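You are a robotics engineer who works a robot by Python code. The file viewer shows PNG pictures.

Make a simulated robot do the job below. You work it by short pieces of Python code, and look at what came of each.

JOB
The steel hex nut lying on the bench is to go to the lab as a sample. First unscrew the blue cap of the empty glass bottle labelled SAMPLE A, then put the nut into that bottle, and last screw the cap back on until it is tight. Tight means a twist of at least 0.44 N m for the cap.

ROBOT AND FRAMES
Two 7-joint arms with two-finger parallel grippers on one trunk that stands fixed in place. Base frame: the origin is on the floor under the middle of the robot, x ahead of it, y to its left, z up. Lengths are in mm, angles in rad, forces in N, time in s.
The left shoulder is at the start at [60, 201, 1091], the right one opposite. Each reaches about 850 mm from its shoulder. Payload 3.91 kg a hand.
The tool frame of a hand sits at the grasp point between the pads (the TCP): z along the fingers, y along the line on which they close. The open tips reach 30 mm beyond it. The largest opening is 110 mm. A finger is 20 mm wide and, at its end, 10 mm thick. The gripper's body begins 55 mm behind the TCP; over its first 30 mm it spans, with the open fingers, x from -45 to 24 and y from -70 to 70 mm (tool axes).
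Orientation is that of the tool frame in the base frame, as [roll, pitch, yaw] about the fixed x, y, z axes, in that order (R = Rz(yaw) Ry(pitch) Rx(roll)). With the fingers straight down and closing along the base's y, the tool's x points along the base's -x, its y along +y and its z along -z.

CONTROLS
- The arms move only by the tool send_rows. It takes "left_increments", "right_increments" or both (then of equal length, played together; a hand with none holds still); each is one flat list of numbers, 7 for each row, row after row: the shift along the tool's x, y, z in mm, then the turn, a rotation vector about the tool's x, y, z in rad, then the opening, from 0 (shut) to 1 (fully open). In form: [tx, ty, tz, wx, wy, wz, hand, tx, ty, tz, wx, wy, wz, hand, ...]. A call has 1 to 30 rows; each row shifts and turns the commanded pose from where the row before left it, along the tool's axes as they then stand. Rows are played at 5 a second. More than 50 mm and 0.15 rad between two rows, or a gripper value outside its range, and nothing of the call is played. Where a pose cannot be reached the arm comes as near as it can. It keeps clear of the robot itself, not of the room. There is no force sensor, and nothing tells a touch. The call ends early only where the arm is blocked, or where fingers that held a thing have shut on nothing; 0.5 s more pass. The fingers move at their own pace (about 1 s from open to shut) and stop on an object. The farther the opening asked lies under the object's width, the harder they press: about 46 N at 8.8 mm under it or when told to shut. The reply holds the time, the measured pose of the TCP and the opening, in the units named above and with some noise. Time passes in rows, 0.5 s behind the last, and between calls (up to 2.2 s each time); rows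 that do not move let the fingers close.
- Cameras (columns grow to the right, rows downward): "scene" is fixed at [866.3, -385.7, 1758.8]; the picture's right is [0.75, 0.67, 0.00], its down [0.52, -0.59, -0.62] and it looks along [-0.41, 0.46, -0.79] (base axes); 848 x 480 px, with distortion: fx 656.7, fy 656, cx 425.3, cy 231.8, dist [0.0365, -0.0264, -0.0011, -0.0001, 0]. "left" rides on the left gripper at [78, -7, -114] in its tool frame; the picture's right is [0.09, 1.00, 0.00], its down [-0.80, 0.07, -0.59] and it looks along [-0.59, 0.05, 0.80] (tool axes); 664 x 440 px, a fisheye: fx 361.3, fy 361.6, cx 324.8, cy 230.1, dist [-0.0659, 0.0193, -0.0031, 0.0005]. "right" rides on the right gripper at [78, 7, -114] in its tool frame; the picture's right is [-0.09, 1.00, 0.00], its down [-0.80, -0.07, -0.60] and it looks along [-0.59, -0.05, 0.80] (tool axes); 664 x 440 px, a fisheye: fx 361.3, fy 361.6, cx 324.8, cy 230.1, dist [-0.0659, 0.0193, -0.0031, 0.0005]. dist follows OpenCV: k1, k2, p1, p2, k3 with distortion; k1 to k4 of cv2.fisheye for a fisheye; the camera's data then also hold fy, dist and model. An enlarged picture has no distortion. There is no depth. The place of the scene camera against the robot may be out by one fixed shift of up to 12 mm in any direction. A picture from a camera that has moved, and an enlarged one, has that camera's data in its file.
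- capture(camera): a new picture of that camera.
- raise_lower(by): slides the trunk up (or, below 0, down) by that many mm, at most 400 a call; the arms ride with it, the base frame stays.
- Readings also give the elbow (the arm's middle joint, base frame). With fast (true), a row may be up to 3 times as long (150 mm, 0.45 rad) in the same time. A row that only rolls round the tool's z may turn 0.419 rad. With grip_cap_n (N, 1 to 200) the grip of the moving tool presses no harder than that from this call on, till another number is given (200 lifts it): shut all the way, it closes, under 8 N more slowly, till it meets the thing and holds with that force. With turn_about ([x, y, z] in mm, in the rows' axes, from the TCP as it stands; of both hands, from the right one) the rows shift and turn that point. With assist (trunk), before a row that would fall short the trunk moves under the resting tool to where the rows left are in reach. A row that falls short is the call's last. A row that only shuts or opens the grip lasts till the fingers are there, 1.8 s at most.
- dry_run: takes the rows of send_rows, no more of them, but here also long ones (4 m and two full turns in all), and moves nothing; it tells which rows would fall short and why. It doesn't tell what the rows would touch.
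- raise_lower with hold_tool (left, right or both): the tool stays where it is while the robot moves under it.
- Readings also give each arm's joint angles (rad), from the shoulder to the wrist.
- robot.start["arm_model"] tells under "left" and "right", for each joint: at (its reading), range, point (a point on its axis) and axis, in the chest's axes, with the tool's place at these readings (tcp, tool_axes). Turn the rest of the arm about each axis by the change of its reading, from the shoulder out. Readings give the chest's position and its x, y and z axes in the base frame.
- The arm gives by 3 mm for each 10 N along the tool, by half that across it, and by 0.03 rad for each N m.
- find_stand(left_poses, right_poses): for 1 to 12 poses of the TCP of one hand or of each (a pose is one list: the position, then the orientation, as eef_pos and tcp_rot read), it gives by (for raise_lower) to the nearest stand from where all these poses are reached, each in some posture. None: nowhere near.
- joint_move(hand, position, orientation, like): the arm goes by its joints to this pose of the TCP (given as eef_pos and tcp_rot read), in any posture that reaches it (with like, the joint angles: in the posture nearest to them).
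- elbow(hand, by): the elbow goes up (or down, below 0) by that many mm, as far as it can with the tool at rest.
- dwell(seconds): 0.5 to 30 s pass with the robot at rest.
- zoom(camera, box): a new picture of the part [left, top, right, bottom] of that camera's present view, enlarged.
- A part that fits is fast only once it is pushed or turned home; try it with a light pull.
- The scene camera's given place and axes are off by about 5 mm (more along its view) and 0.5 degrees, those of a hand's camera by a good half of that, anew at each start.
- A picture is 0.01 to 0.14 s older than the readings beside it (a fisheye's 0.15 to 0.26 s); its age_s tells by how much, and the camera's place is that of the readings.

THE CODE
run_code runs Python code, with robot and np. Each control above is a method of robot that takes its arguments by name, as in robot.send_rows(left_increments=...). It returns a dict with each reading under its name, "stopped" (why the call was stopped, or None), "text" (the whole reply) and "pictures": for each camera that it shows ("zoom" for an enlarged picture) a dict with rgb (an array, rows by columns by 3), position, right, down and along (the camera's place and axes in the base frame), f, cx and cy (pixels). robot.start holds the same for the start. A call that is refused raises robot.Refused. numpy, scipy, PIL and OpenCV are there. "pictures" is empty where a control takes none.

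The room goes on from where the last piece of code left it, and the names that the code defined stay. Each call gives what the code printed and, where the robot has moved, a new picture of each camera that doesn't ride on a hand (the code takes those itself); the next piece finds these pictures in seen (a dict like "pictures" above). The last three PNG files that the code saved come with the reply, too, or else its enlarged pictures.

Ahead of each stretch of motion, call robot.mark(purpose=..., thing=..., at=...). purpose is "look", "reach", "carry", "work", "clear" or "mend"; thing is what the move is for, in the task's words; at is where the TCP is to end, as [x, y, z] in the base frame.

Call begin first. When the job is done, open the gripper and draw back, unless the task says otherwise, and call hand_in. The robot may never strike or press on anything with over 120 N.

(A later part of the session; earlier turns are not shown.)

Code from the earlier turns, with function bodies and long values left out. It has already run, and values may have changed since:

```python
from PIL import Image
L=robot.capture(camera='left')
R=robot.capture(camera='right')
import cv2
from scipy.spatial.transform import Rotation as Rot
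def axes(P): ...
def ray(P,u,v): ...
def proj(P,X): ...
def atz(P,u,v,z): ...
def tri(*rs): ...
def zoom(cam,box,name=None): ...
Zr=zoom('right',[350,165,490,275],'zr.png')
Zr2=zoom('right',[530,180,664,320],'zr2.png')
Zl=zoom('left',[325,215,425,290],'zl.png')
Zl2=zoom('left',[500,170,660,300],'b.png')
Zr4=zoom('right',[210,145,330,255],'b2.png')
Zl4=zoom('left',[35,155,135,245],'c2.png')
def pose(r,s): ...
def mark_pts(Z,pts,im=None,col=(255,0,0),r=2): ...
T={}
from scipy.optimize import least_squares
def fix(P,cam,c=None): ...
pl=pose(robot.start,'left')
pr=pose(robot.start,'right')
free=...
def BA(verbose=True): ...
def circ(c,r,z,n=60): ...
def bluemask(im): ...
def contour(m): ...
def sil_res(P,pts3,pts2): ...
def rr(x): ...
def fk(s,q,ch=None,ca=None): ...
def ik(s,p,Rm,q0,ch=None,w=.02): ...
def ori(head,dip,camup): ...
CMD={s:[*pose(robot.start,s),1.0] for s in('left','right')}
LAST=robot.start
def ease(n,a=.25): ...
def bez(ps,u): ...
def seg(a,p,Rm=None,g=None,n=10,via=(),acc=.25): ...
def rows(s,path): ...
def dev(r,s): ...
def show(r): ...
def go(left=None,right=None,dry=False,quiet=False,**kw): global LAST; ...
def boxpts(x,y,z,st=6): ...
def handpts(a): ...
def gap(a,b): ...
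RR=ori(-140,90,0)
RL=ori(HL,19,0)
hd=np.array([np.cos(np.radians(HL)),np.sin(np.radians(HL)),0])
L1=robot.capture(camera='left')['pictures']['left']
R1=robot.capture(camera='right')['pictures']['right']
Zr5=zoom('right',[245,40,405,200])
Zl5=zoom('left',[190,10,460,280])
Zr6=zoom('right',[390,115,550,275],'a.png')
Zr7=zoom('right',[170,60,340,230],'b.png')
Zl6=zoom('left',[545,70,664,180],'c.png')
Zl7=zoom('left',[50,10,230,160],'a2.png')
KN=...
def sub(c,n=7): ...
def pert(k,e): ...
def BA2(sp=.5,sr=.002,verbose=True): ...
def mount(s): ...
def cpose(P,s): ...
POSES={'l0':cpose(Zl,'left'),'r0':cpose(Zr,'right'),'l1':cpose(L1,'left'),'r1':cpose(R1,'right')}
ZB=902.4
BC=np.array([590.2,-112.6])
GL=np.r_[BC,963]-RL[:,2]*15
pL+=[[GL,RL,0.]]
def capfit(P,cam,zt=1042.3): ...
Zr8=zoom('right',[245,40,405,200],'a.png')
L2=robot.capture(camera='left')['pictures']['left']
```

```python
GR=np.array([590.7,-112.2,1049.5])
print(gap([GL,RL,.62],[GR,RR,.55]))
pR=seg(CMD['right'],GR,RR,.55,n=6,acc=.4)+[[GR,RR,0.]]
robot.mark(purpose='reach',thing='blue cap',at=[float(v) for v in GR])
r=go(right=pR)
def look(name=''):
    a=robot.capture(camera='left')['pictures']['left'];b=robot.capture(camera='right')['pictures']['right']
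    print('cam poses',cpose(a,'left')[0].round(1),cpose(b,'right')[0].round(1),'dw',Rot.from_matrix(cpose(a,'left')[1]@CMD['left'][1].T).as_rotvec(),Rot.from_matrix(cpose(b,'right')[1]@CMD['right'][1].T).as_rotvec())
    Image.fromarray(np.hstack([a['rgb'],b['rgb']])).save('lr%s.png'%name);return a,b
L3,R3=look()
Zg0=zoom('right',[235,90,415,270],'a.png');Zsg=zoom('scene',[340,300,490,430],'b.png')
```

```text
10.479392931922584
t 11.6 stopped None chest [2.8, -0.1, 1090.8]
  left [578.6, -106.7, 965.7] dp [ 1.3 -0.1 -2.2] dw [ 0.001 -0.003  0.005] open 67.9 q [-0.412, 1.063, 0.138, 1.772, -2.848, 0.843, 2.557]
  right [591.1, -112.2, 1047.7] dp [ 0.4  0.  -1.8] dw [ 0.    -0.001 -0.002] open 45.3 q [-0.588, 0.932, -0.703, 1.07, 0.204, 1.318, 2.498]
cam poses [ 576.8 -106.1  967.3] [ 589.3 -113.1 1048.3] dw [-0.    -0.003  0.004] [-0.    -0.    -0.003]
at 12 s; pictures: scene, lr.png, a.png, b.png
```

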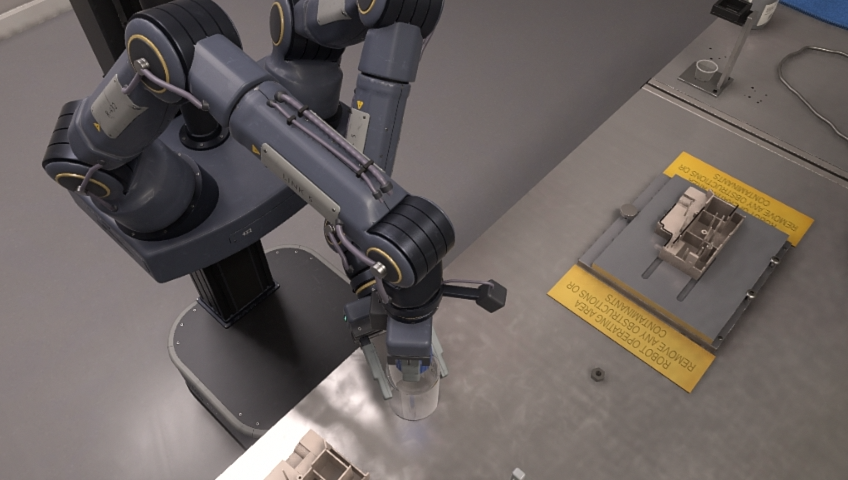

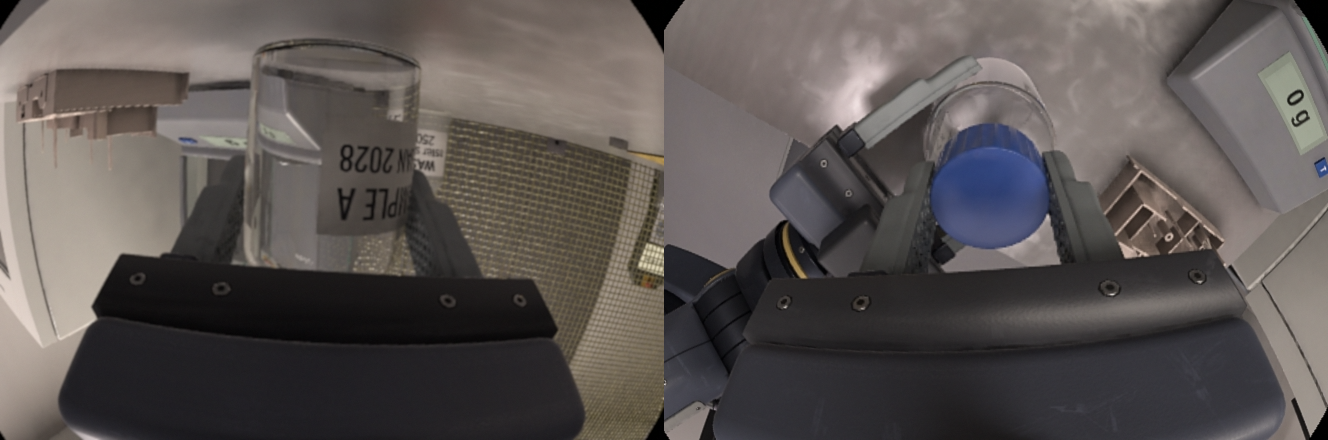

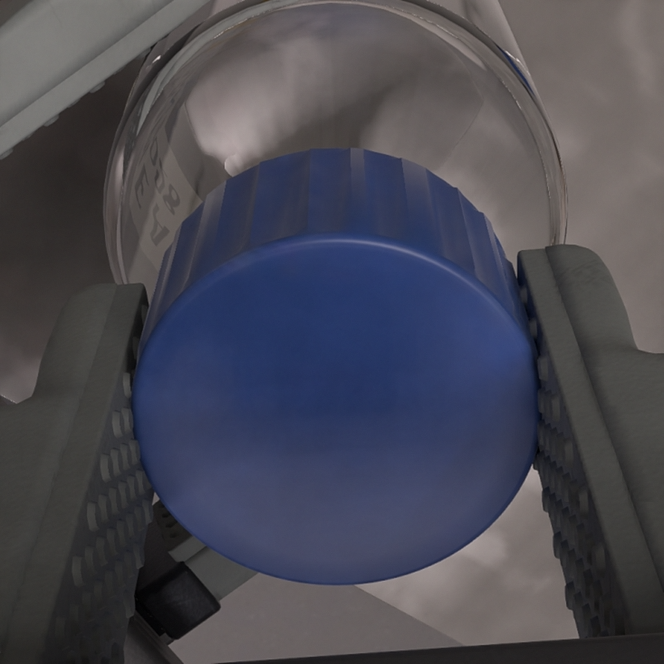

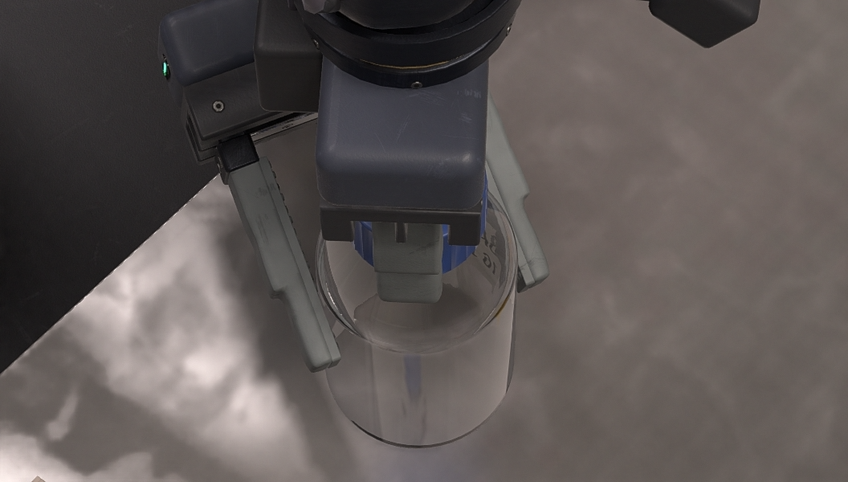

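```python
def screw(angs,pitch=3.5,g=0.):
    a=CMD['right'];o=[];t=0
    for d in angs:
        t+=d;o.append([a[0]+[0,0,pitch*t/(2*np.pi)],a[1]@Rot.from_rotvec([0,0,-t]).as_matrix(),g])
    return o
go(right=screw([.19]*30),dry=True)
Zlab0=zoom('left',[230,30,450,250])
robot.mark(purpose='work',thing='blue cap (unscrew)',at=[float(v) for v in GR+[0,0,3]])
angs=[.04,.08,.12]+[.148]*13;TURN=sum(angs)
r=go(right=screw(angs));print(TURN)
L4,R4=look()
Zg1=zoom('right',[235,90,415,270],'a.png');Zsg1=zoom('scene',[340,300,490,430],'b.png')
```

```text
right_increments 30 max step 0.105838 0.19
every row is in reach
t 15.2 stopped None chest [2.8, -0.3, 1090.8]
  left [578.3, -106.8, 965.6] dp [ 1.  -0.2 -2.3] dw [ 0.002 -0.001  0.005] open 67.9 q [-0.414, 1.063, 0.138, 1.772, -2.843, 0.841, 2.555]
  right [591.7, -113.5, 1050.0] dp [ 1.  -1.3 -0.7] dw [-0.003 -0.003 -0.003] open 45.3 q [-0.38, 0.848, -0.243, 1.063, -0.169, 1.318, 0.541]
2.1639999999999997
cam poses [ 578.4 -106.3  966.4] [ 591.1 -113.4 1050.9] dw [0.001 0.001 0.005] [-0.002 -0.004 -0.003]
at 15 s; pictures: scene, lr.png, a.png, b.png
```

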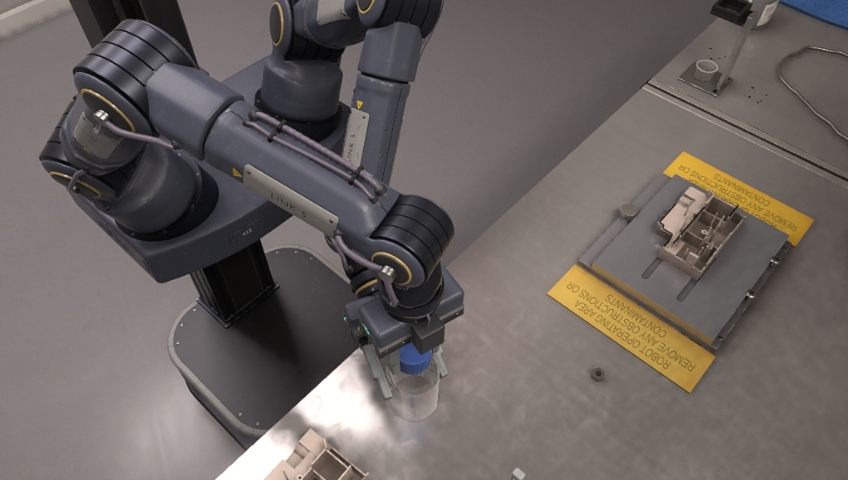

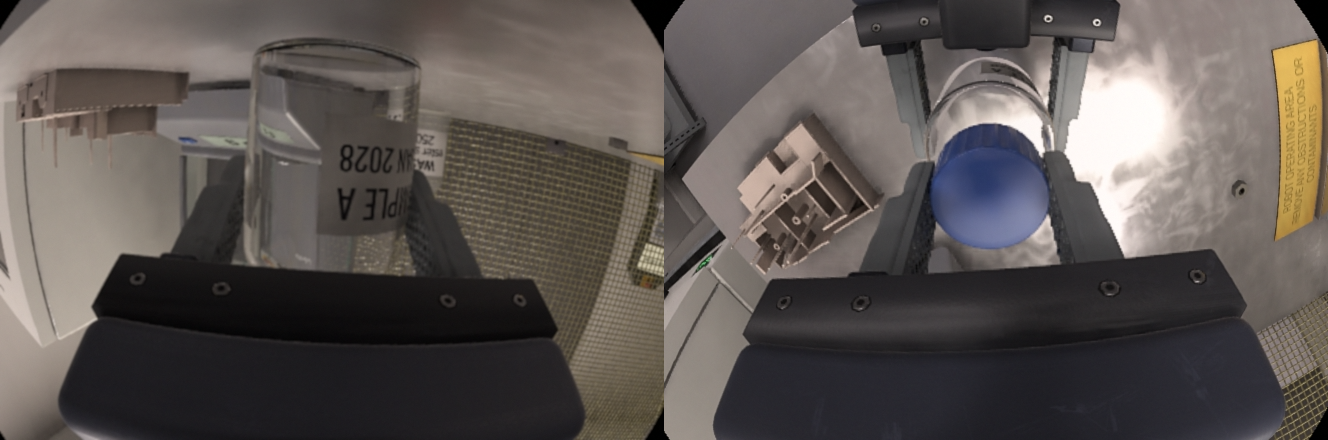

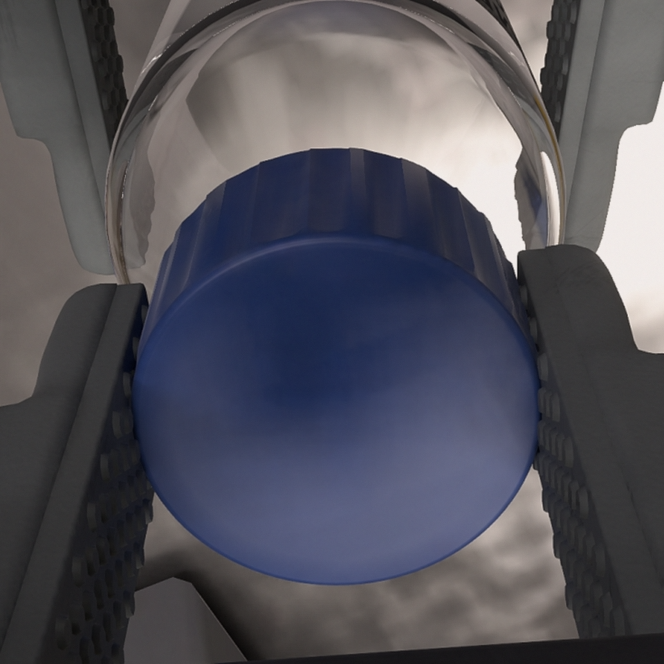

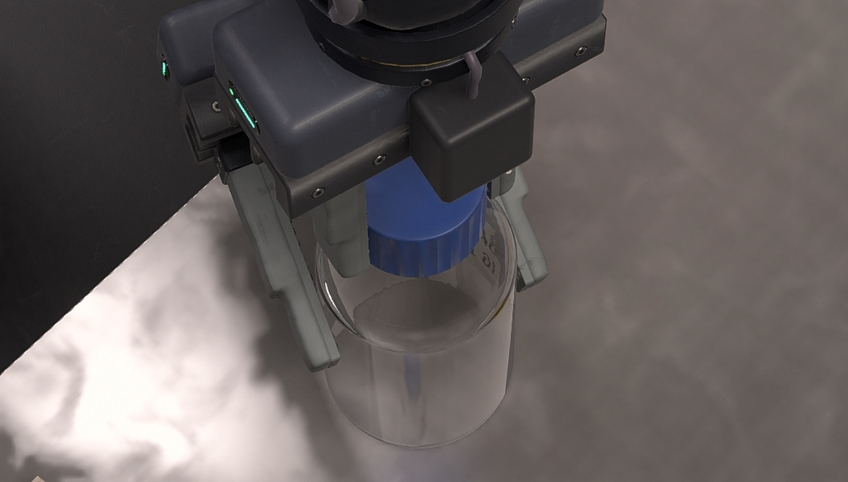

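```python
Zrn=zoom('right',[535,150,615,230],'n.png');POSES['r2']=cpose(Zrn,'right');Zrn['k']='r2'
print([l for l in LAST['text'].split('\n') if 'allow' in l])
Zlab1=zoom('left',[10,20,250,200])
angs=[.148]*23+[.08];TURN+=sum(angs)
pR=screw(angs);a=pR[-1];ZTH=a[0].copy()
pR+=[[a[0]+[0,0,dz],a[1],0.] for dz in(2,4)]
r=go(right=pR);print(TURN,[l for l in LAST['text'].split('\n') if 'allow' in l])
L5,R5=look()
Zsg2=zoom('scene',[340,300,490,430]);Image.fromarray(np.vstack([Zsg1['rgb'],Zsg2['rgb']])).save('b.png')
Zlab2=zoom('left',[10,20,250,200])
def shift(a,b,box):
    g=lambda P:cv2.cvtColor(P['rgb'],cv2.COLOR_RGB2GRAY).astype(np.float32)[box[1]:box[3],box[0]:box[2]]
    A=g(a);return cv2.phaseCorrelate(A,g(b),cv2.createHanningWindow(A.shape[::-1],cv2.CV_32F))
print('left view shift',shift(Zlab1,Zlab2,[0,100,560,500]),Zlab2['f'])
```

```text
["right joints allow a turn about the tool's z of: [2.967, -3.84]"]
t 20.6 stopped None chest [2.9, -0.4, 1090.8]
  left [578.6, -107.2, 968.9] dp [ 1.3 -0.6  1. ] dw [ 0.    -0.003  0.005] open 67.9 q [-0.414, 1.058, 0.14, 1.773, -2.845, 0.843, 2.555]
  right [590.6, -114.0, 1054.0] dp [-0.1 -1.8 -2.6] dw [-0.    -0.004 -0.006] open 45.3 q [-0.058, 0.864, 0.422, 1.061, -0.654, 1.435, -2.691]
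5.648 ["right joints allow a turn about the tool's z of: [6.283, -0.349]"]
cam poses [ 577.6 -105.8  968.1] [ 589.  -113.4 1053.9] dw [-0.    -0.002  0.005] [ 0.001 -0.003 -0.006]
left view shift ((-2.873592092357626, -2.847009624111905), 0.8198929275406731) 453.4
at 21 s; pictures: scene, n.png, lr.png, b.png
```

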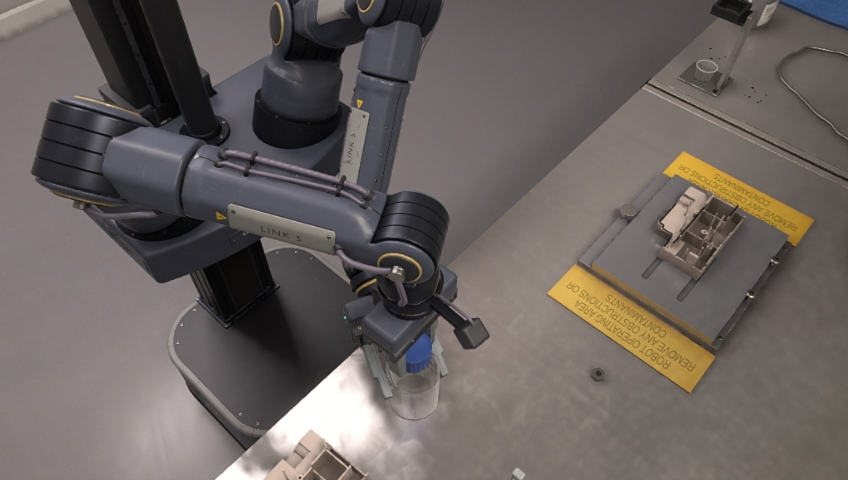

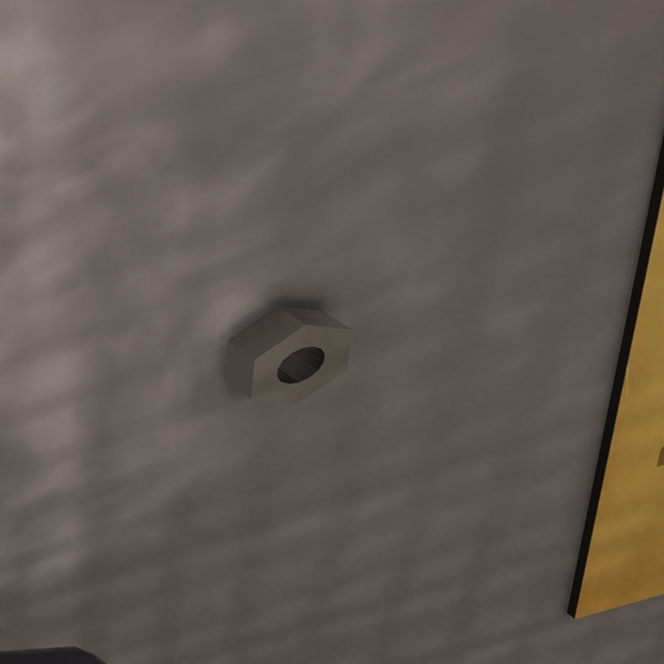

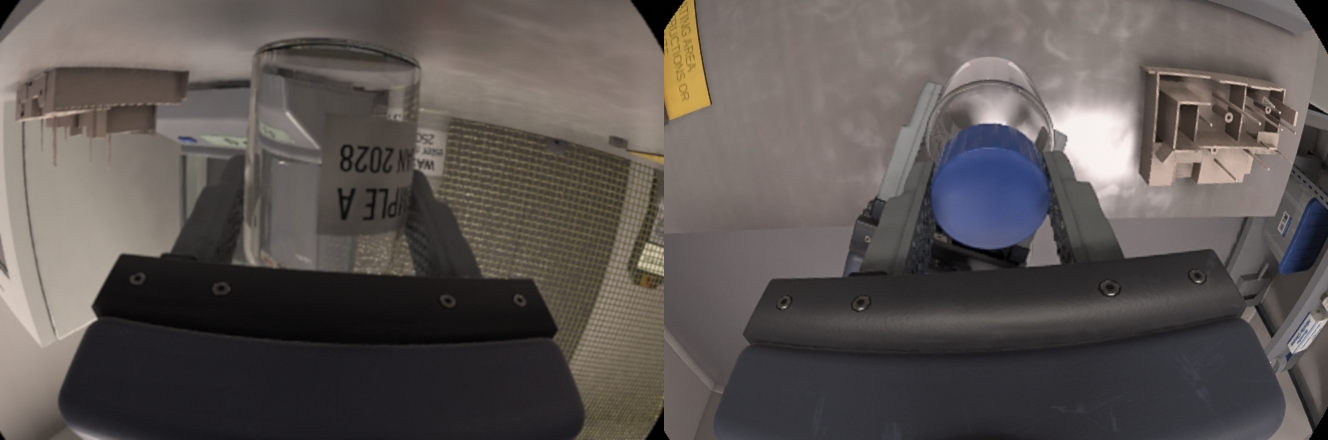

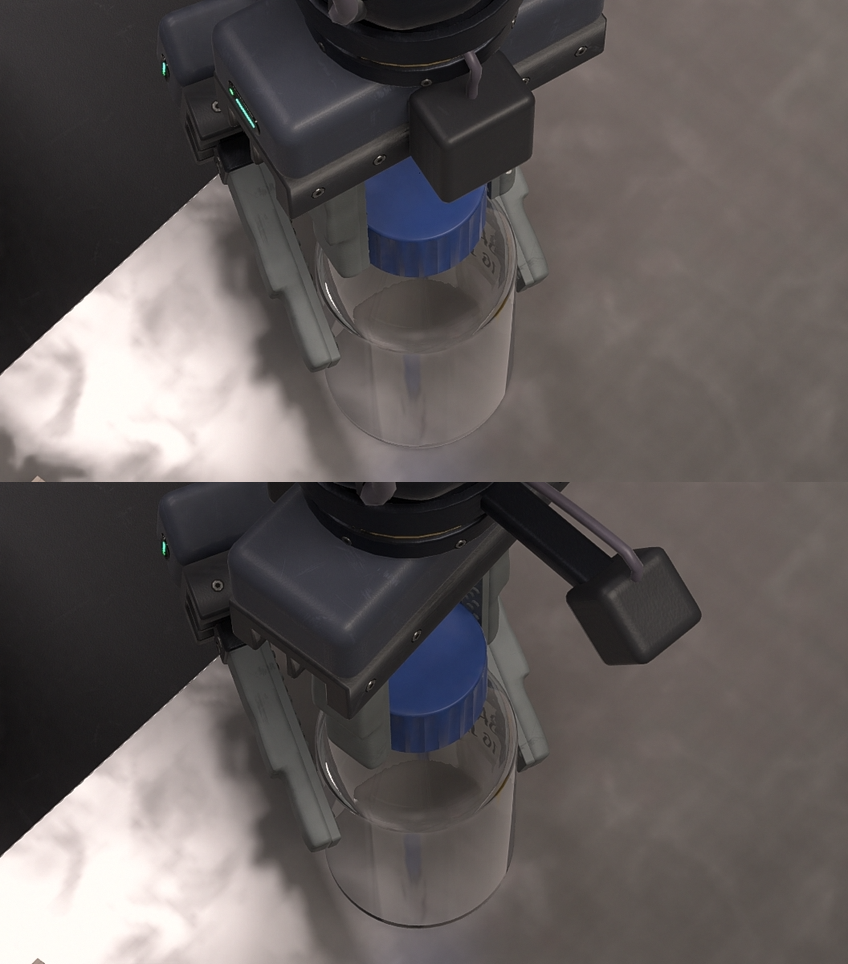

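```python
print('bottle/left finger',shift(Zsg1,Zsg2,[230,260,350,390]),shift(Zsg1,Zsg2,[480,230,570,330]))
def capbottom(P):
    c=contour(bluemask(P['rgb']));return c[:,1].max()
print(capbottom(Zsg1),capbottom(Zsg2),np.diff(proj(fix(Zsg1,'scene'),[[606,-129,1017],[606,-129,1018]]),axis=0))
a=CMD['right'];p=np.r_[a[0][:2],1049.5+TURN*4/(2*np.pi)]
pR=[[p,a[1],0.],[p,a[1],.52]]
t=0
for d in[.21]+[.4187]*9+[.2105]:
    t+=d;pR.append([p,a[1]@Rot.from_rotvec([0,0,t]).as_matrix(),.52])
pR.append([p,pR[-1][1],.52]);pR.append([p,pR[-1][1],0.])
print(t,min(gap([GL,RL,.62],b) for b in pR))
r=go(right=pR)
Zsg3=zoom('scene',[340,300,490,430]);Zlab3=zoom('left',[10,20,250,200]);Zg3=zoom('right',[235,90,415,270],'a.png')
print('left view shift',shift(Zlab1,Zlab3,[0,100,560,500]))
angs=[.08]+[.148]*6;TURN+=sum(angs)
pR=screw(angs,4.)
for i,b in enumerate(pR):b[0]=b[0]+[0,0,4*(i+1)/len(pR)]
r=go(right=pR);print(TURN)
Zsg4=zoom('scene',[340,300,490,430]);Zlab4=zoom('left',[10,20,250,200]);Image.fromarray(np.vstack([Zsg3['rgb'],Zsg4['rgb']])).save('b.png')
print('left view shift',shift(Zlab3,Zlab4,[0,100,560,500]),shift(Zsg3,Zsg4,[230,290,350,390]),capbottom(Zsg3),capbottom(Zsg4))
```

```text
bottle/left finger ((0.3542935190412777, -1.8626407980259927), 0.840069119606489) ((0.7579570259682811, -2.057208738224581), 0.92841929880778)
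276.0 270.0 [[-0.031 -1.377]]
4.1888 10.98214133321823
t 25.0 stopped None chest [2.6, -0.1, 1090.9]
  left [577.9, -107.5, 965.9] dp [ 0.6 -0.9 -2. ] dw [0.003 0.001 0.003] open 67.9 q [-0.412, 1.061, 0.138, 1.77, -2.845, 0.836, 2.553]
  right [590.9, -112.9, 1052.8] dp [ 0.2 -0.7 -0.3] dw [-0.     0.002 -0.001] open 45.3 q [-0.452, 0.866, -0.391, 1.052, -0.051, 1.328, 1.182]
left view shift ((2.128525457746491, 1.9620212014145864), 0.8708519491056601)
t 27.0 stopped None chest [2.8, -0.3, 1090.8]
  left [577.9, -105.9, 967.6] dp [ 0.6  0.7 -0.3] dw [ 0.005 -0.003  0.005] open 67.9 q [-0.415, 1.058, 0.136, 1.773, -2.841, 0.841, 2.552]
  right [590.1, -113.9, 1055.7] dp [-0.6 -1.7 -2. ] dw [-0.001 -0.003 -0.002] open 45.3 q [-0.36, 0.836, -0.19, 1.059, -0.209, 1.333, 0.3]
6.616
left view shift ((-8.223632398526263, -7.348754017875677), 0.742566933631897) ((0.558941822276978, -2.927278600043003), 0.7423640793164571) 274.0 269.0
at 27 s; pictures: scene, a.png, b.png
```

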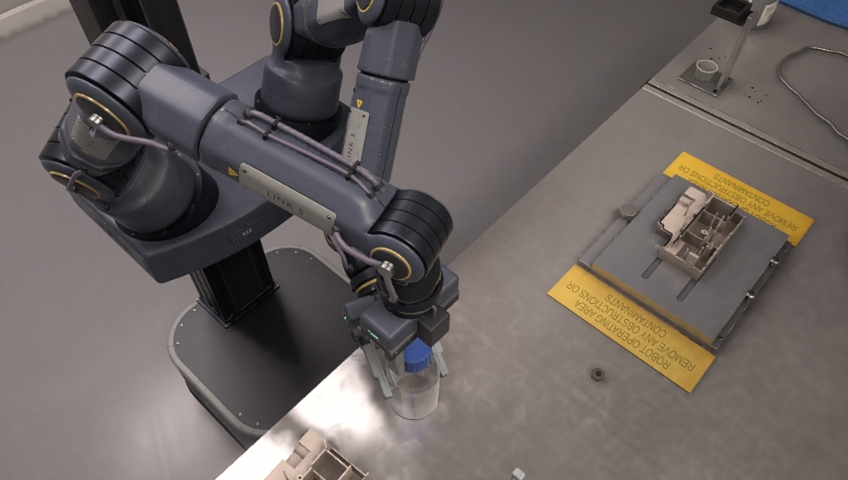

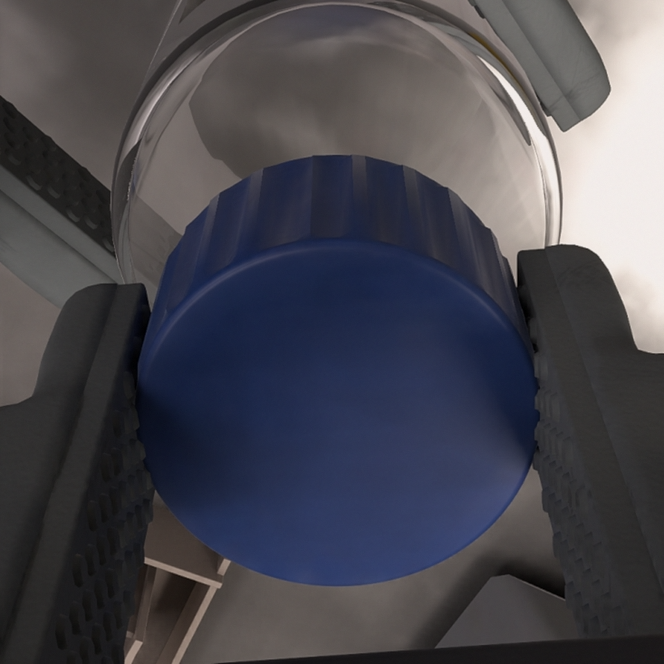

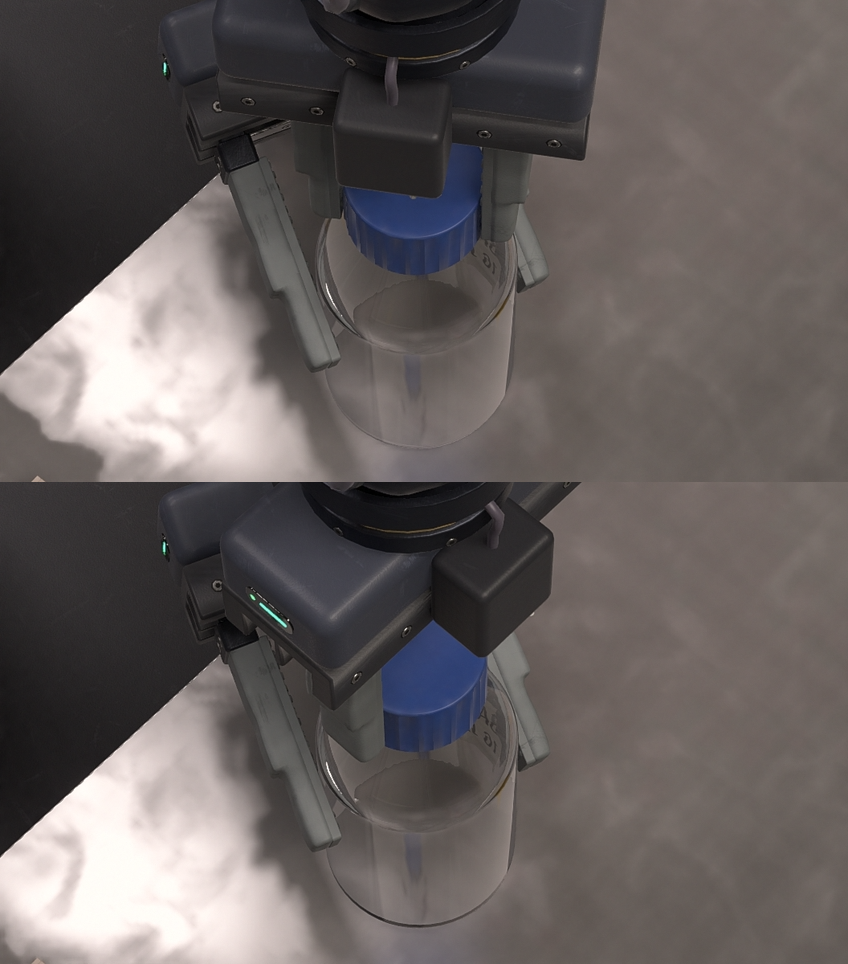

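```python
angs=[.148]*11;TURN+=sum(angs)
r=go(right=screw(angs,4.));print(TURN)
Zsg5=zoom('scene',[340,300,490,430]);Zlab5=zoom('left',[10,20,250,200]);Image.fromarray(np.vstack([Zsg4['rgb'],Zsg5['rgb']])).save('b.png')
print('left view shift',shift(Zlab3,Zlab5,[0,100,560,500]),shift(Zsg3,Zsg5,[230,290,350,390]),capbottom(Zsg3),capbottom(Zsg5))
Zg5=zoom('right',[235,90,415,270],'a.png')
```

```text
t 29.7 stopped None chest [2.8, -0.2, 1090.8]
  left [577.5, -105.4, 966.9] dp [ 0.2  1.2 -1. ] dw [0.002 0.002 0.002] open 67.9 q [-0.412, 1.061, 0.138, 1.772, -2.845, 0.838, 2.555]
  right [591.9, -113.1, 1058.6] dp [ 1.2 -0.9 -0.1] dw [-0.001  0.001  0.001] open 45.3 q [-0.201, 0.833, 0.131, 1.049, -0.443, 1.388, -1.21]
8.244
left view shift ((-2.5770953606423177, -2.1203987903018344), 0.8501889386441972) ((0.5809316196947663, -0.6356417877490443), 0.8736736914316813) 274.0 263.0
at 30 s; pictures: scene, b.png, a.png
```

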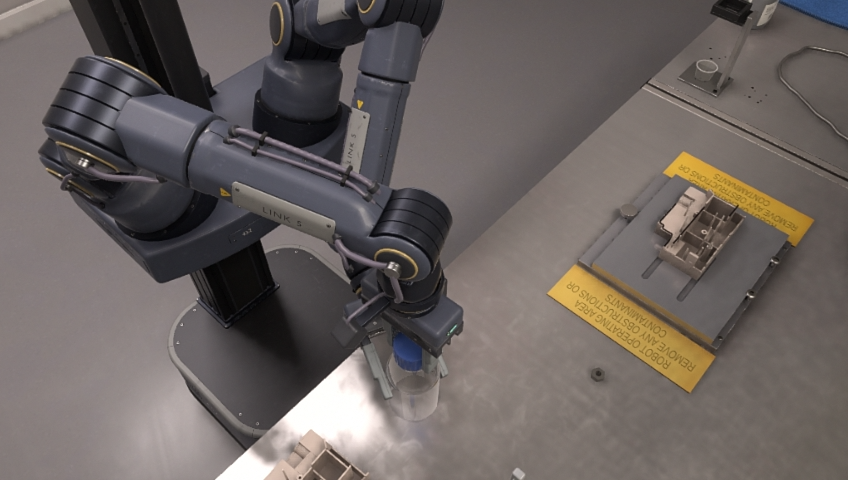

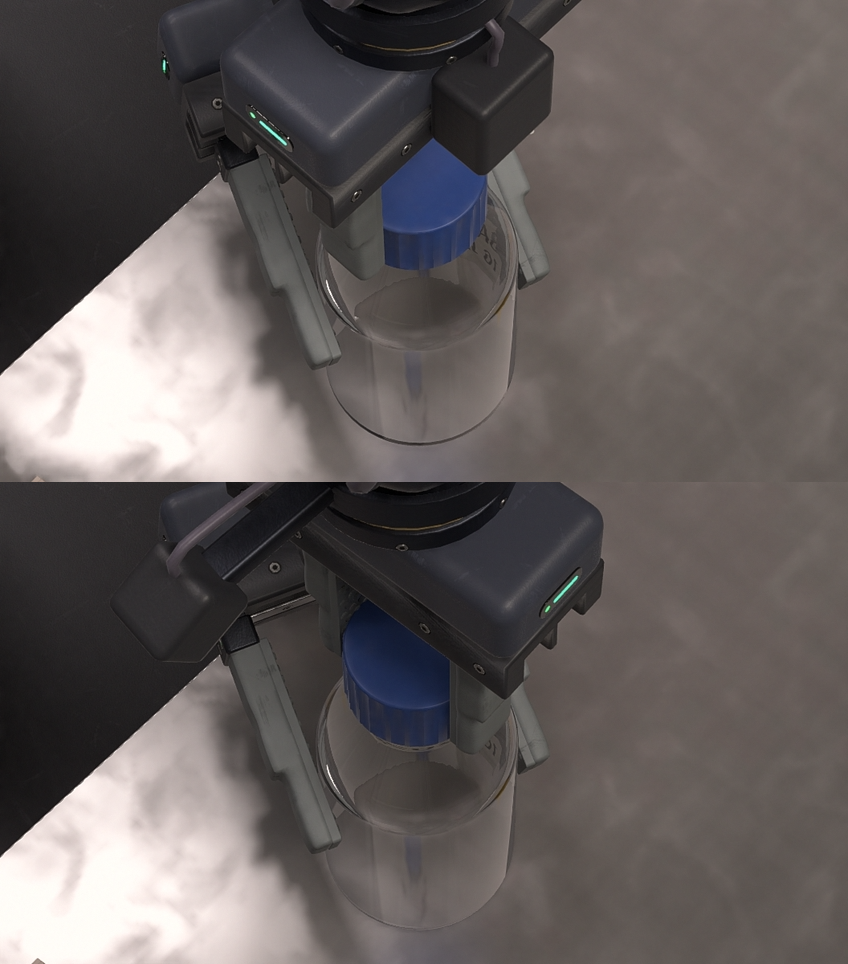

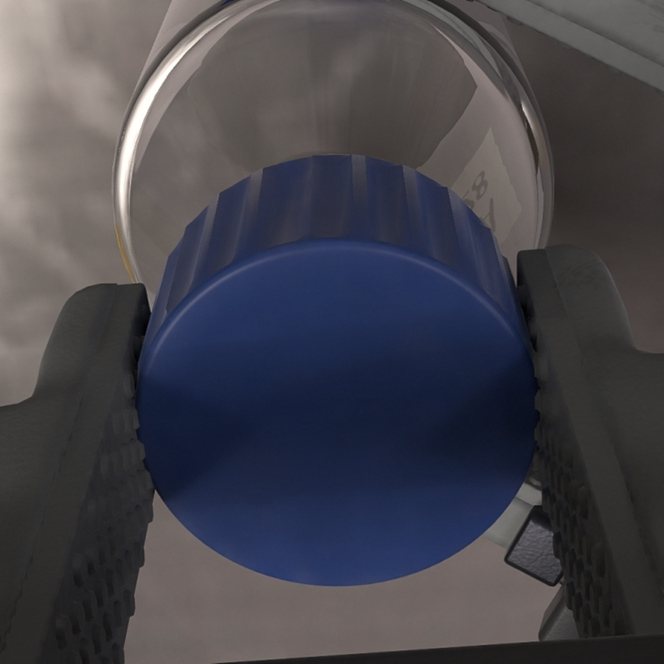

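```python
CAPOFF=[CMD['right'][0].copy(),CMD['right'][1].copy()]
p0=CMD['right'][0].copy();Rc=CMD['right'][1];PARK=np.array([565,-245,1100.])
pR=[[p0+[0,0,dz],Rc,0.] for dz in(3,9,17,25)]
pR+=seg(pR[-1],PARK,n=8,via=[p0+[0,0,50]],acc=.3)
robot.mark(purpose='carry',thing='blue cap (lift off and hold aside)',at=[float(v) for v in PARK])
r=go(right=pR)
Zm0=zoom('scene',[340,320,490,430],'a.png')
free['nut'][1].append(('right',Zrn,301,365))
x,out=BA2(.8,.0015)
```

```text
t 32.8 stopped None chest [2.4, -0.0, 1089.3]
  left [579.1, -107.1, 966.9] dp [ 1.8 -0.5 -1. ] dw [0.003 0.002 0.005] open 67.9 q [-0.412, 1.061, 0.138, 1.77, -2.843, 0.836, 2.553]
  right [564.7, -247.5, 1100.2] dp [-0.3 -2.5  0.2] dw [-0.001  0.001 -0.003] open 45.3 q [0.002, 0.618, 0.119, 1.14, -0.422, 1.431, -1.443]
cost 82.66417280934078 126 [('pose', np.float64(14.0)), ('pose', np.float64(-13.5)), ('pose', np.float64(3.3)), (('p1', 'left', 'l1'), np.float64(-2.7)), ('pose', np.float64(-1.9)), (('scene', 'r0', -1, 55), np.float64(-1.9))]
{'scene': array([-8.07 ,  0.353, 14.128,  0.005, -0.002, -0.008]), 'left': array([-0.349,  0.206, -1.555, -0.001, -0.002,  0.001]), 'right': array([-0.793,  0.882,  6.324, -0.002, -0.001,  0.004])}
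hw tz zb cap [   9.62    29.541  902.663  589.134 -111.565   22.968 1042.616   23.104
 1017.444] [0.127 0.51  0.925 0.669 0.638 0.132 0.762 0.199 0.711]
[[ -0.321  -1.363   0.067  -0.001  -0.     -0.001]
 [  1.222   2.634  -0.251   0.001   0.      0.001]
 [ -1.52    0.204   0.1    -0.      0.001   0.001]
 [ -1.301   1.476  -0.093   0.001   0.      0.   ]
 [ 11.197 -10.769   0.264  -0.001  -0.001  -0.003]]
nut [755.963  84.681 910.451]
at 33 s; pictures: scene, a.png
```

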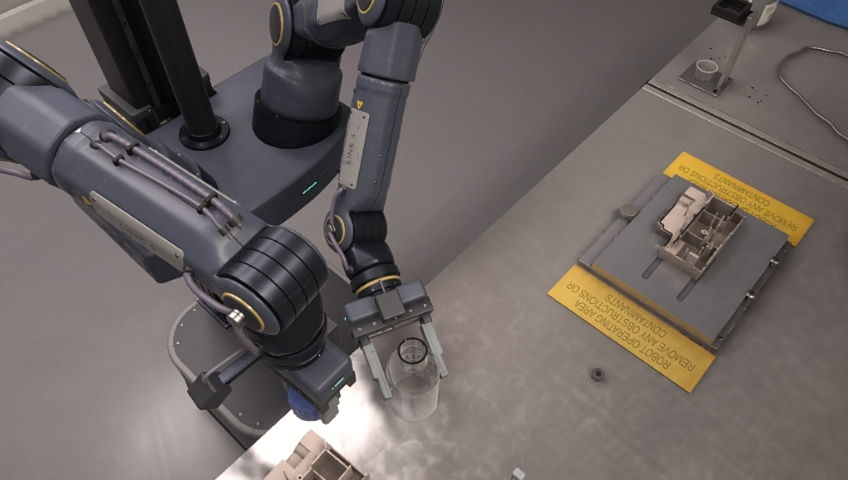

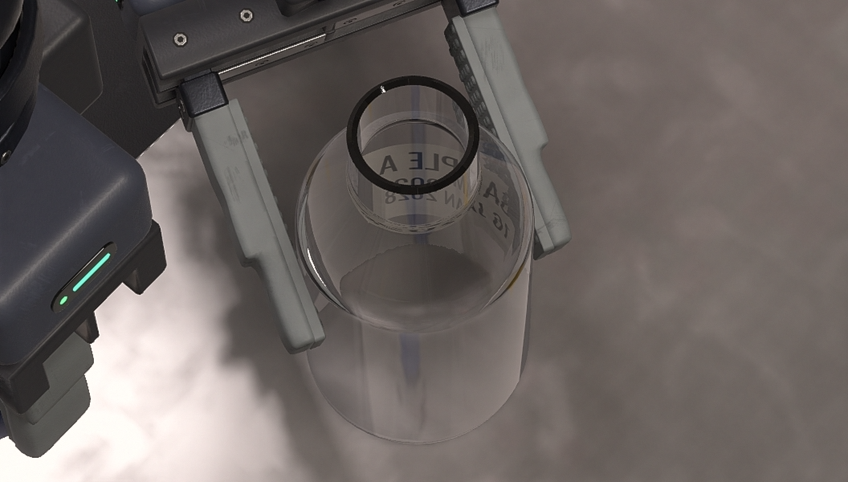

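```python
free['nut'][1].pop();POSES.pop('r2');x,out=BA2(.7,.0015)
NUT=out['nut'][:2].copy()
Fm=fix(Zm0,'scene')
for zz in(1038,1040,1042):
    W=np.array([atz(Fm,u,v,zz) for u,v in[(346,134),(479,134),(412,75),(412,194),(355,134),(470,134)]]);print(zz,W[:4].mean(0),np.linalg.norm(W[0]-W[1]),np.linalg.norm(W[4]-W[5]))
DIP=58;RN=ori(-3,DIP,0)
# nut centre in the tool frame: lowest tip corner 1.5 mm over the bench
sd,cd_=np.sin(np.radians(DIP)),np.cos(np.radians(DIP))
print('tool x',RN[:,0],'z',RN[:,2])
def nutpose(c,xt=4.,clear=1.5,Rm=None):
    Rm=RN if Rm is None else Rm
    z=ZB+clear-(Rm@[9.6,0,30])[2]
    zt=(ZB+4-z-Rm[2,0]*xt)/Rm[2,2];return np.r_[c,ZB+4]-Rm@[xt,0,zt],zt
for dip in(58,62,66):
    Rm=ori(-3,dip,0);GN,zt=nutpose(NUT,Rm=Rm);print(dip,GN,zt,ik('left',GN,Rm,np.array([-.2,1.2,-.1,.8,-.5,.7,.4])))
DIP=63;RN=ori(-3,DIP,0);GN,zt=nutpose(NUT)
preN=GN-RN[:,2]*12+[0,0,22]
a=[CMD['left'][0],CMD['left'][1],.86]
n=20;us=ease(n,.3);w=Rot.from_matrix(a[1].T@RN).as_rotvec()
cp=[a[0],a[0]-hd*135+[0,0,15],np.array([540,90,1020.]),preN+[-50,0,60],preN]
ss=lambda u,lo,hi:(lambda t:t*t*(3-2*t))(np.clip((u-lo)/(hi-lo),0,1))
pL=[a]+[[bez(cp,u),a[1]@Rot.from_rotvec(w*ss(u,.08,.98)).as_matrix(),.86+(.36-.86)*ss(u,.4,.9)] for u in us]
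pL.append(pL[-1])
def bottle_gap(b):
    h=handpts(b);rr=np.linalg.norm(h[:,:2]-BC,axis=1);rad=np.interp(h[:,2],[902,990,1017,1041],[35,35,20,20])
    return np.hypot(np.maximum(rr-rad,0),np.maximum(h[:,2]-1041,0)).min()
for b in pL:
    h=handpts(b);print(b[0].round(),round(bottle_gap(b)),round(h[h[:,0]>478][:,2].min()-ZB),round(b[2],2))
r=go(pL,dry=True)
```

```text
cost 29.6837695267196 124 [(('p1', 'left', 'l1'), np.float64(-2.9)), ('pose', np.float64(2.3)), ('pose', np.float64(2.1)), (('scene', 'r0', -1, 55), np.float64(-2.1)), ('pose', np.float64(-2.1)), (('scene', 'r0', 1, 55), np.float64(-2.0))]
{'scene': array([-9.029,  0.026, 11.697,  0.003, -0.001, -0.008]), 'left': array([-0.117, -0.266, -1.511, -0.004, -0.004,  0.001]), 'right': array([-0.911,  0.724,  6.237, -0.002, -0.   ,  0.003])}
hw tz zb cap [   9.641   29.75   902.514  590.139 -112.506   23.009 1042.42    23.178
 1017.268] [0.128 0.454 0.86  0.529 0.526 0.13  0.702 0.196 0.641]
[[ 0.042 -1.44   0.074 -0.    -0.001 -0.001]
 [ 1.631  1.497  0.08   0.    -0.    -0.   ]
 [-0.694 -0.58  -0.075 -0.     0.001  0.   ]
 [-0.394  0.598 -0.022  0.    -0.    -0.   ]]
nut [758.058  83.531 910.566]
1038 [ 590.438 -113.345 1038.   ] 36.59456448281553 31.641916565277327
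1040 [ 591.18  -114.112 1040.   ] 36.4917111090719 31.55298319726369
1042 [ 591.923 -114.88  1042.   ] 36.38885773532836 31.46404982924998
tool x [-0.847  0.044 -0.53 ] z [ 0.529 -0.028 -0.848]
58 [745.278  84.201 934.429] 30.551322362286953 (array([-0.231,  1.185, -0.099,  0.888, -0.513,  0.623,  0.417]), np.float64(0.0070290481017119275))
62 [747.452  84.087 934.895] 30.1461476905817 (array([-0.212,  1.225, -0.059,  0.776, -0.48 ,  0.758,  0.353]), np.float64(0.005323208176768895))
66 [749.621  83.973 935.211] 29.756689941462657 (array([-0.2  ,  1.279, -0.031,  0.641, -0.449,  0.9  ,  0.295]), np.float64(0.021816290898893986))
[ 577. -107.  968.] 12 17 0.86
[ 573. -104.  968.] 12 35 0.86
[564. -99. 970.] 11 48 0.86
[552. -91. 972.] 11 50 0.86
[539. -78. 975.] 13 54 0.86
[529. -61. 980.] 18 58 0.86
[524. -39. 986.] 24 62 0.86
[527. -17. 992.] 29 67 0.86
[536.   4. 998.] 35 70 0.86
[ 552.   24. 1002.] 45 73 0.85
[ 572.   41. 1006.] 60 75 0.81
[ 595.   55. 1008.] 80 76 0.73
[ 621.   67. 1009.] 99 76 0.63
[ 647.   75. 1007.] 105 74 0.53
[ 674.   80. 1003.] 111 69 0.44
[698.  83. 996.] 118 63 0.38
[716.  84. 989.] 124 55 0.36
[728.  84. 981.] 128 47 0.36
[736.  84. 974.] 130 41 0.36
[741.  84. 970.] 132 36 0.36
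[743.  84. 968.] 133 34 0.36
[743.  84. 968.] 133 34 0.36
left_increments 22 max step 27.944726427502186 0.09732669296241396
every row is in reach
at 33 s; pictures: scene
```

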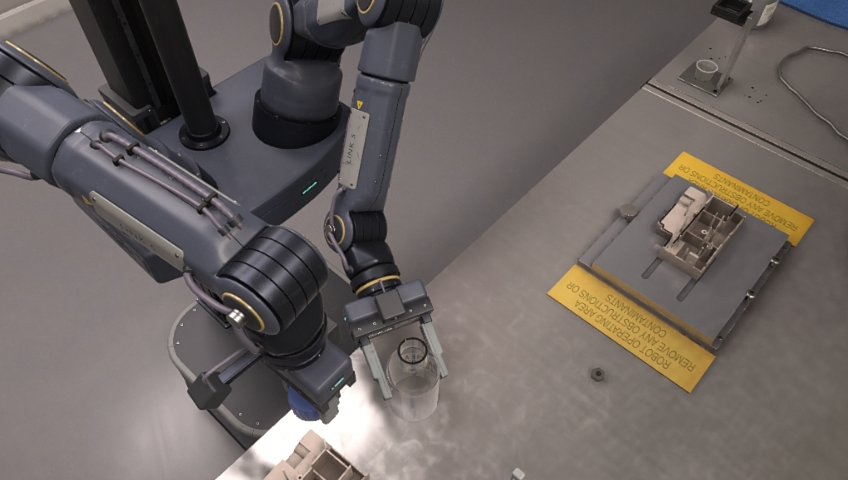

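```python
GN,zt=nutpose(NUT,6.2);preN=GN-RN[:,2]*10+[0,0,20]
a=[CMD['left'][0],CMD['left'][1],.9]
cp=[a[0],a[0]-hd*135+[0,0,15],np.array([540,90,1010.]),preN+[-50,0,50],preN]
pL=[a]+[[bez(cp,u),a[1]@Rot.from_rotvec(w*ss(u,.08,.98)).as_matrix(),.9+(.36-.9)*ss(u,.4,.9)] for u in ease(19,.3)]
q=np.array(LAST['left_joint angles'])
for b in pL:
    q,e=ik('left',b[0],b[1],q);print(q[4:].round(2),round(e,1),round(bottle_gap(b)),end=' | ')
print()
robot.mark(purpose='reach',thing='steel hex nut',at=[float(v) for v in GN])
r=go(pL)
L6,R6=look()
Zn6=zoom('left',[250,80,410,240]);Zs6=zoom('scene',[520,290,680,400])
hexp=lambda c,z:np.array([[c[0]+9.8*np.cos(t),c[1]+9.8*np.sin(t),z] for t in np.radians(-3+60*np.arange(6))])
pts=np.r_[hexp(NUT,ZB),hexp(NUT,ZB+8),[CMD['left'][0]+RN@[xx,yy*LAST['left_opening']/2,29.8] for xx in(-9.6,9.6) for yy in(-1,1)]]
Image.fromarray(mark_pts(fix(Zn6,'left'),pts,r=1)).save('a.png');Image.fromarray(mark_pts(fix(Zs6,'scene'),pts,r=1)).save('b.png')
```

```text
[-2.85  0.83  2.55] 0.0 15 | [-2.85  0.85  2.54] 0.0 14 | [-2.85  0.88  2.51] 0.1 14 | [-2.85  0.94  2.41] 0.3 13 | [-2.85  1.    2.27] 0.7 15 | [-2.85  1.    2.29] 0.0 20 | [-2.8   0.94  2.28] 0.0 26 | [-2.71  0.84  2.25] 0.0 29 | [-2.58  0.7   2.18] 0.0 35 | [-2.38  0.56  2.05] 0.0 47 | [-2.05  0.43  1.79] 0.1 67 | [-1.63  0.46  1.35] 0.1 88 | [-1.38  0.59  1.04] 0.0 102 | [-1.24  0.73  0.86] 0.0 109 | [-1.16  0.85  0.72] 0.0 116 | [-1.13  0.92  0.64] 0.0 123 | [-1.11  0.97  0.58] 0.0 128 | [-1.1   0.98  0.54] 0.0 131 | [-1.1   0.99  0.52] 0.0 133 | [-1.1   0.99  0.52] 0.0 134 | 
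t 37.7 stopped None chest [2.9, 0.4, 1088.9]
  left [745.8, 83.7, 964.4] dp [-0.1 -0.5  0.5] dw [ 0.003  0.001 -0.004] open 39.8 q [-0.093, 1.197, 0.333, 0.763, -0.885, 0.92, 0.469]
  right [564.8, -245.4, 1101.0] dp [-0.2 -0.4  1. ] dw [-0.001  0.001 -0.003] open 45.3 q [0.0, 0.618, 0.12, 1.138, -0.422, 1.433, -1.442]
cam poses [746.2  84.7 963.4] [ 563.2 -244.8 1100.7] dw [ 0.005 -0.    -0.004] [-0.002 -0.002 -0.005]
at 38 s; pictures: scene, lr.png, a.png, b.png
```

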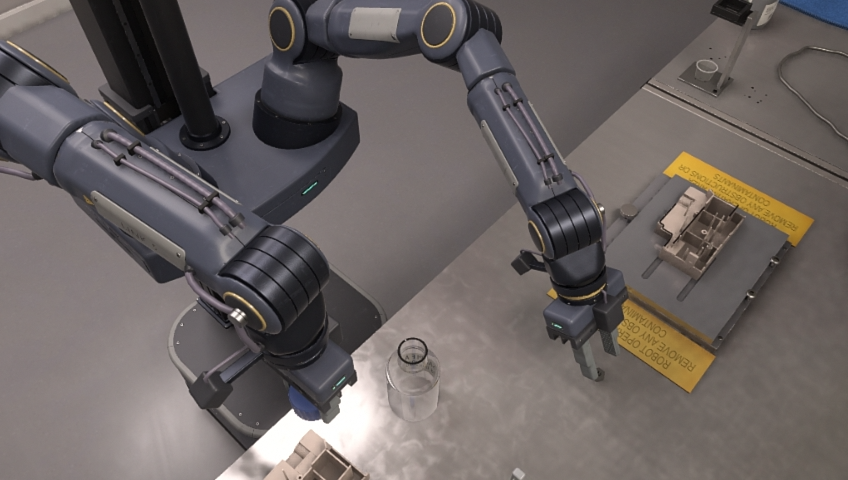

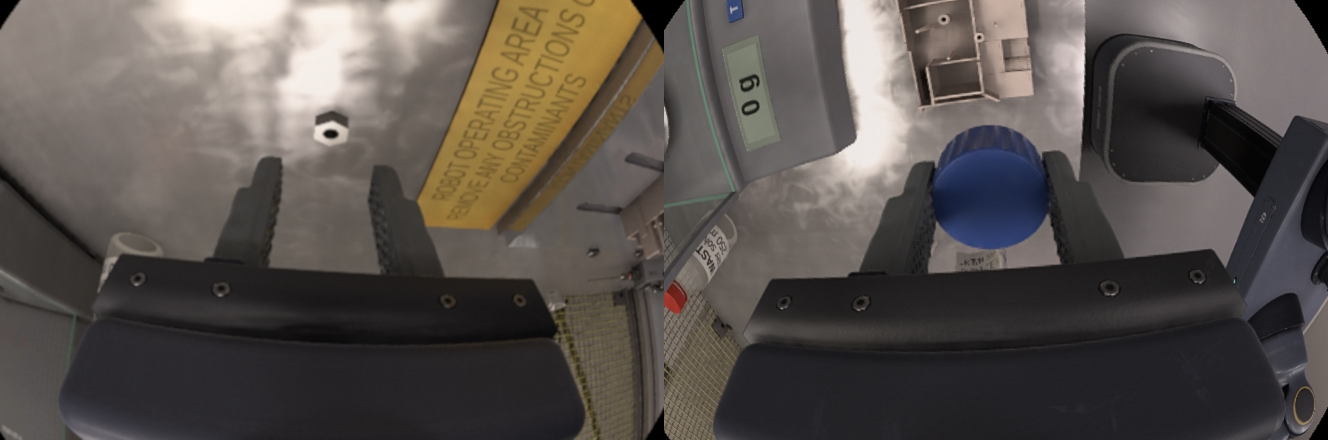

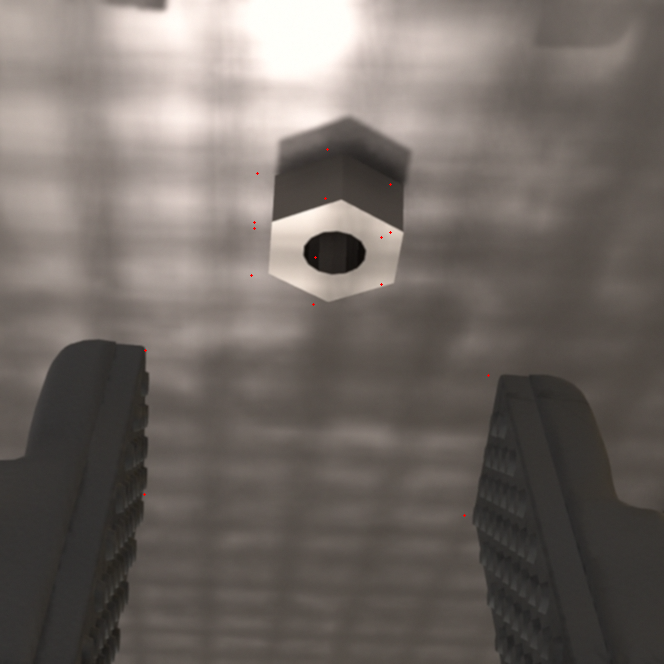

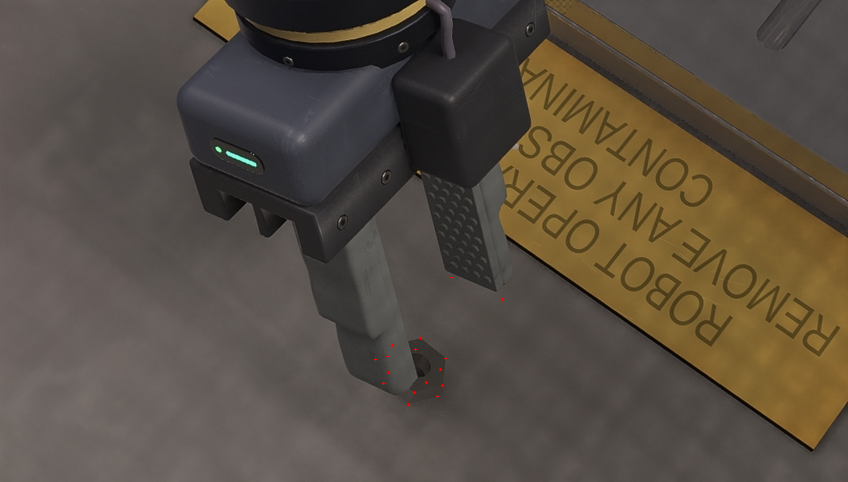

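```python
POSES['l2']=cpose(Zn6,'left');Zn6['k']='l2'
KN+=[('scene',Zs6,'l2',(1,20.3),(445,268),2),('scene',Zs6,'l2',(-1,20.3),(499,293),2),('left',Zn6,'l2',(1,-20.3),(146,346),3),('left',Zn6,'l2',(1,20.3),(499,375),3),('left',Zn6,'l2',(-1,20.3),(473,519),3)]
free['nut'][1].append(('left',Zn6,334.5,252.5))
x,out=BA2(.9,.002)
ph=POSES['l2'][0]+x[27+24:27+27];print('hand',ph,'nut-hand',out['nut']-ph,'planned',np.r_[NUT,ZB+8]-CMD['left'][0])
Zm1=zoom('scene',[340,320,490,430],'a.png');print(shift(Zm0,Zm1,[335,60,490,210]))
```

```text
cost 34.61492938863206 136 [(('p1', 'left', 'l1'), np.float64(-2.7)), ('pose', np.float64(2.3)), (('scene', 'r0', 1, 55), np.float64(-2.0)), (('scene', 'r0', -1, 55), np.float64(-1.9)), ('pose', np.float64(1.8)), (('scene', 'l2', 1, 20.3), np.float64(1.8))]
{'scene': array([-9.38 , -0.085, 10.853,  0.003,  0.   , -0.008]), 'left': array([-0.374, -0.093, -1.727, -0.002, -0.003,  0.001]), 'right': array([-0.902,  0.954,  6.167, -0.001, -0.   ,  0.003])}
hw tz zb cap [   9.717   29.639  901.472  590.576 -112.281   23.032 1042.034   23.124
 1016.625] [0.115 0.482 0.877 0.569 0.541 0.132 0.776 0.202 0.722]
[[ 0.262 -1.049 -0.034 -0.    -0.001 -0.001]
 [ 2.064  1.628  0.032  0.    -0.    -0.   ]
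 [-0.352 -0.324 -0.7    0.     0.001  0.001]
 [-0.024  0.82  -0.334  0.    -0.     0.   ]
 [-1.341 -0.724  1.333 -0.     0.     0.   ]]
nut [758.884  84.631 909.361]
hand [744.823  84.007 964.687] nut-hand [ 14.061   0.624 -55.326] planned [ 12.131  -0.636 -53.499]
((0.3906717586519761, 0.7412992159076595), 0.7180578180948893)
at 38 s; pictures: a.png
```

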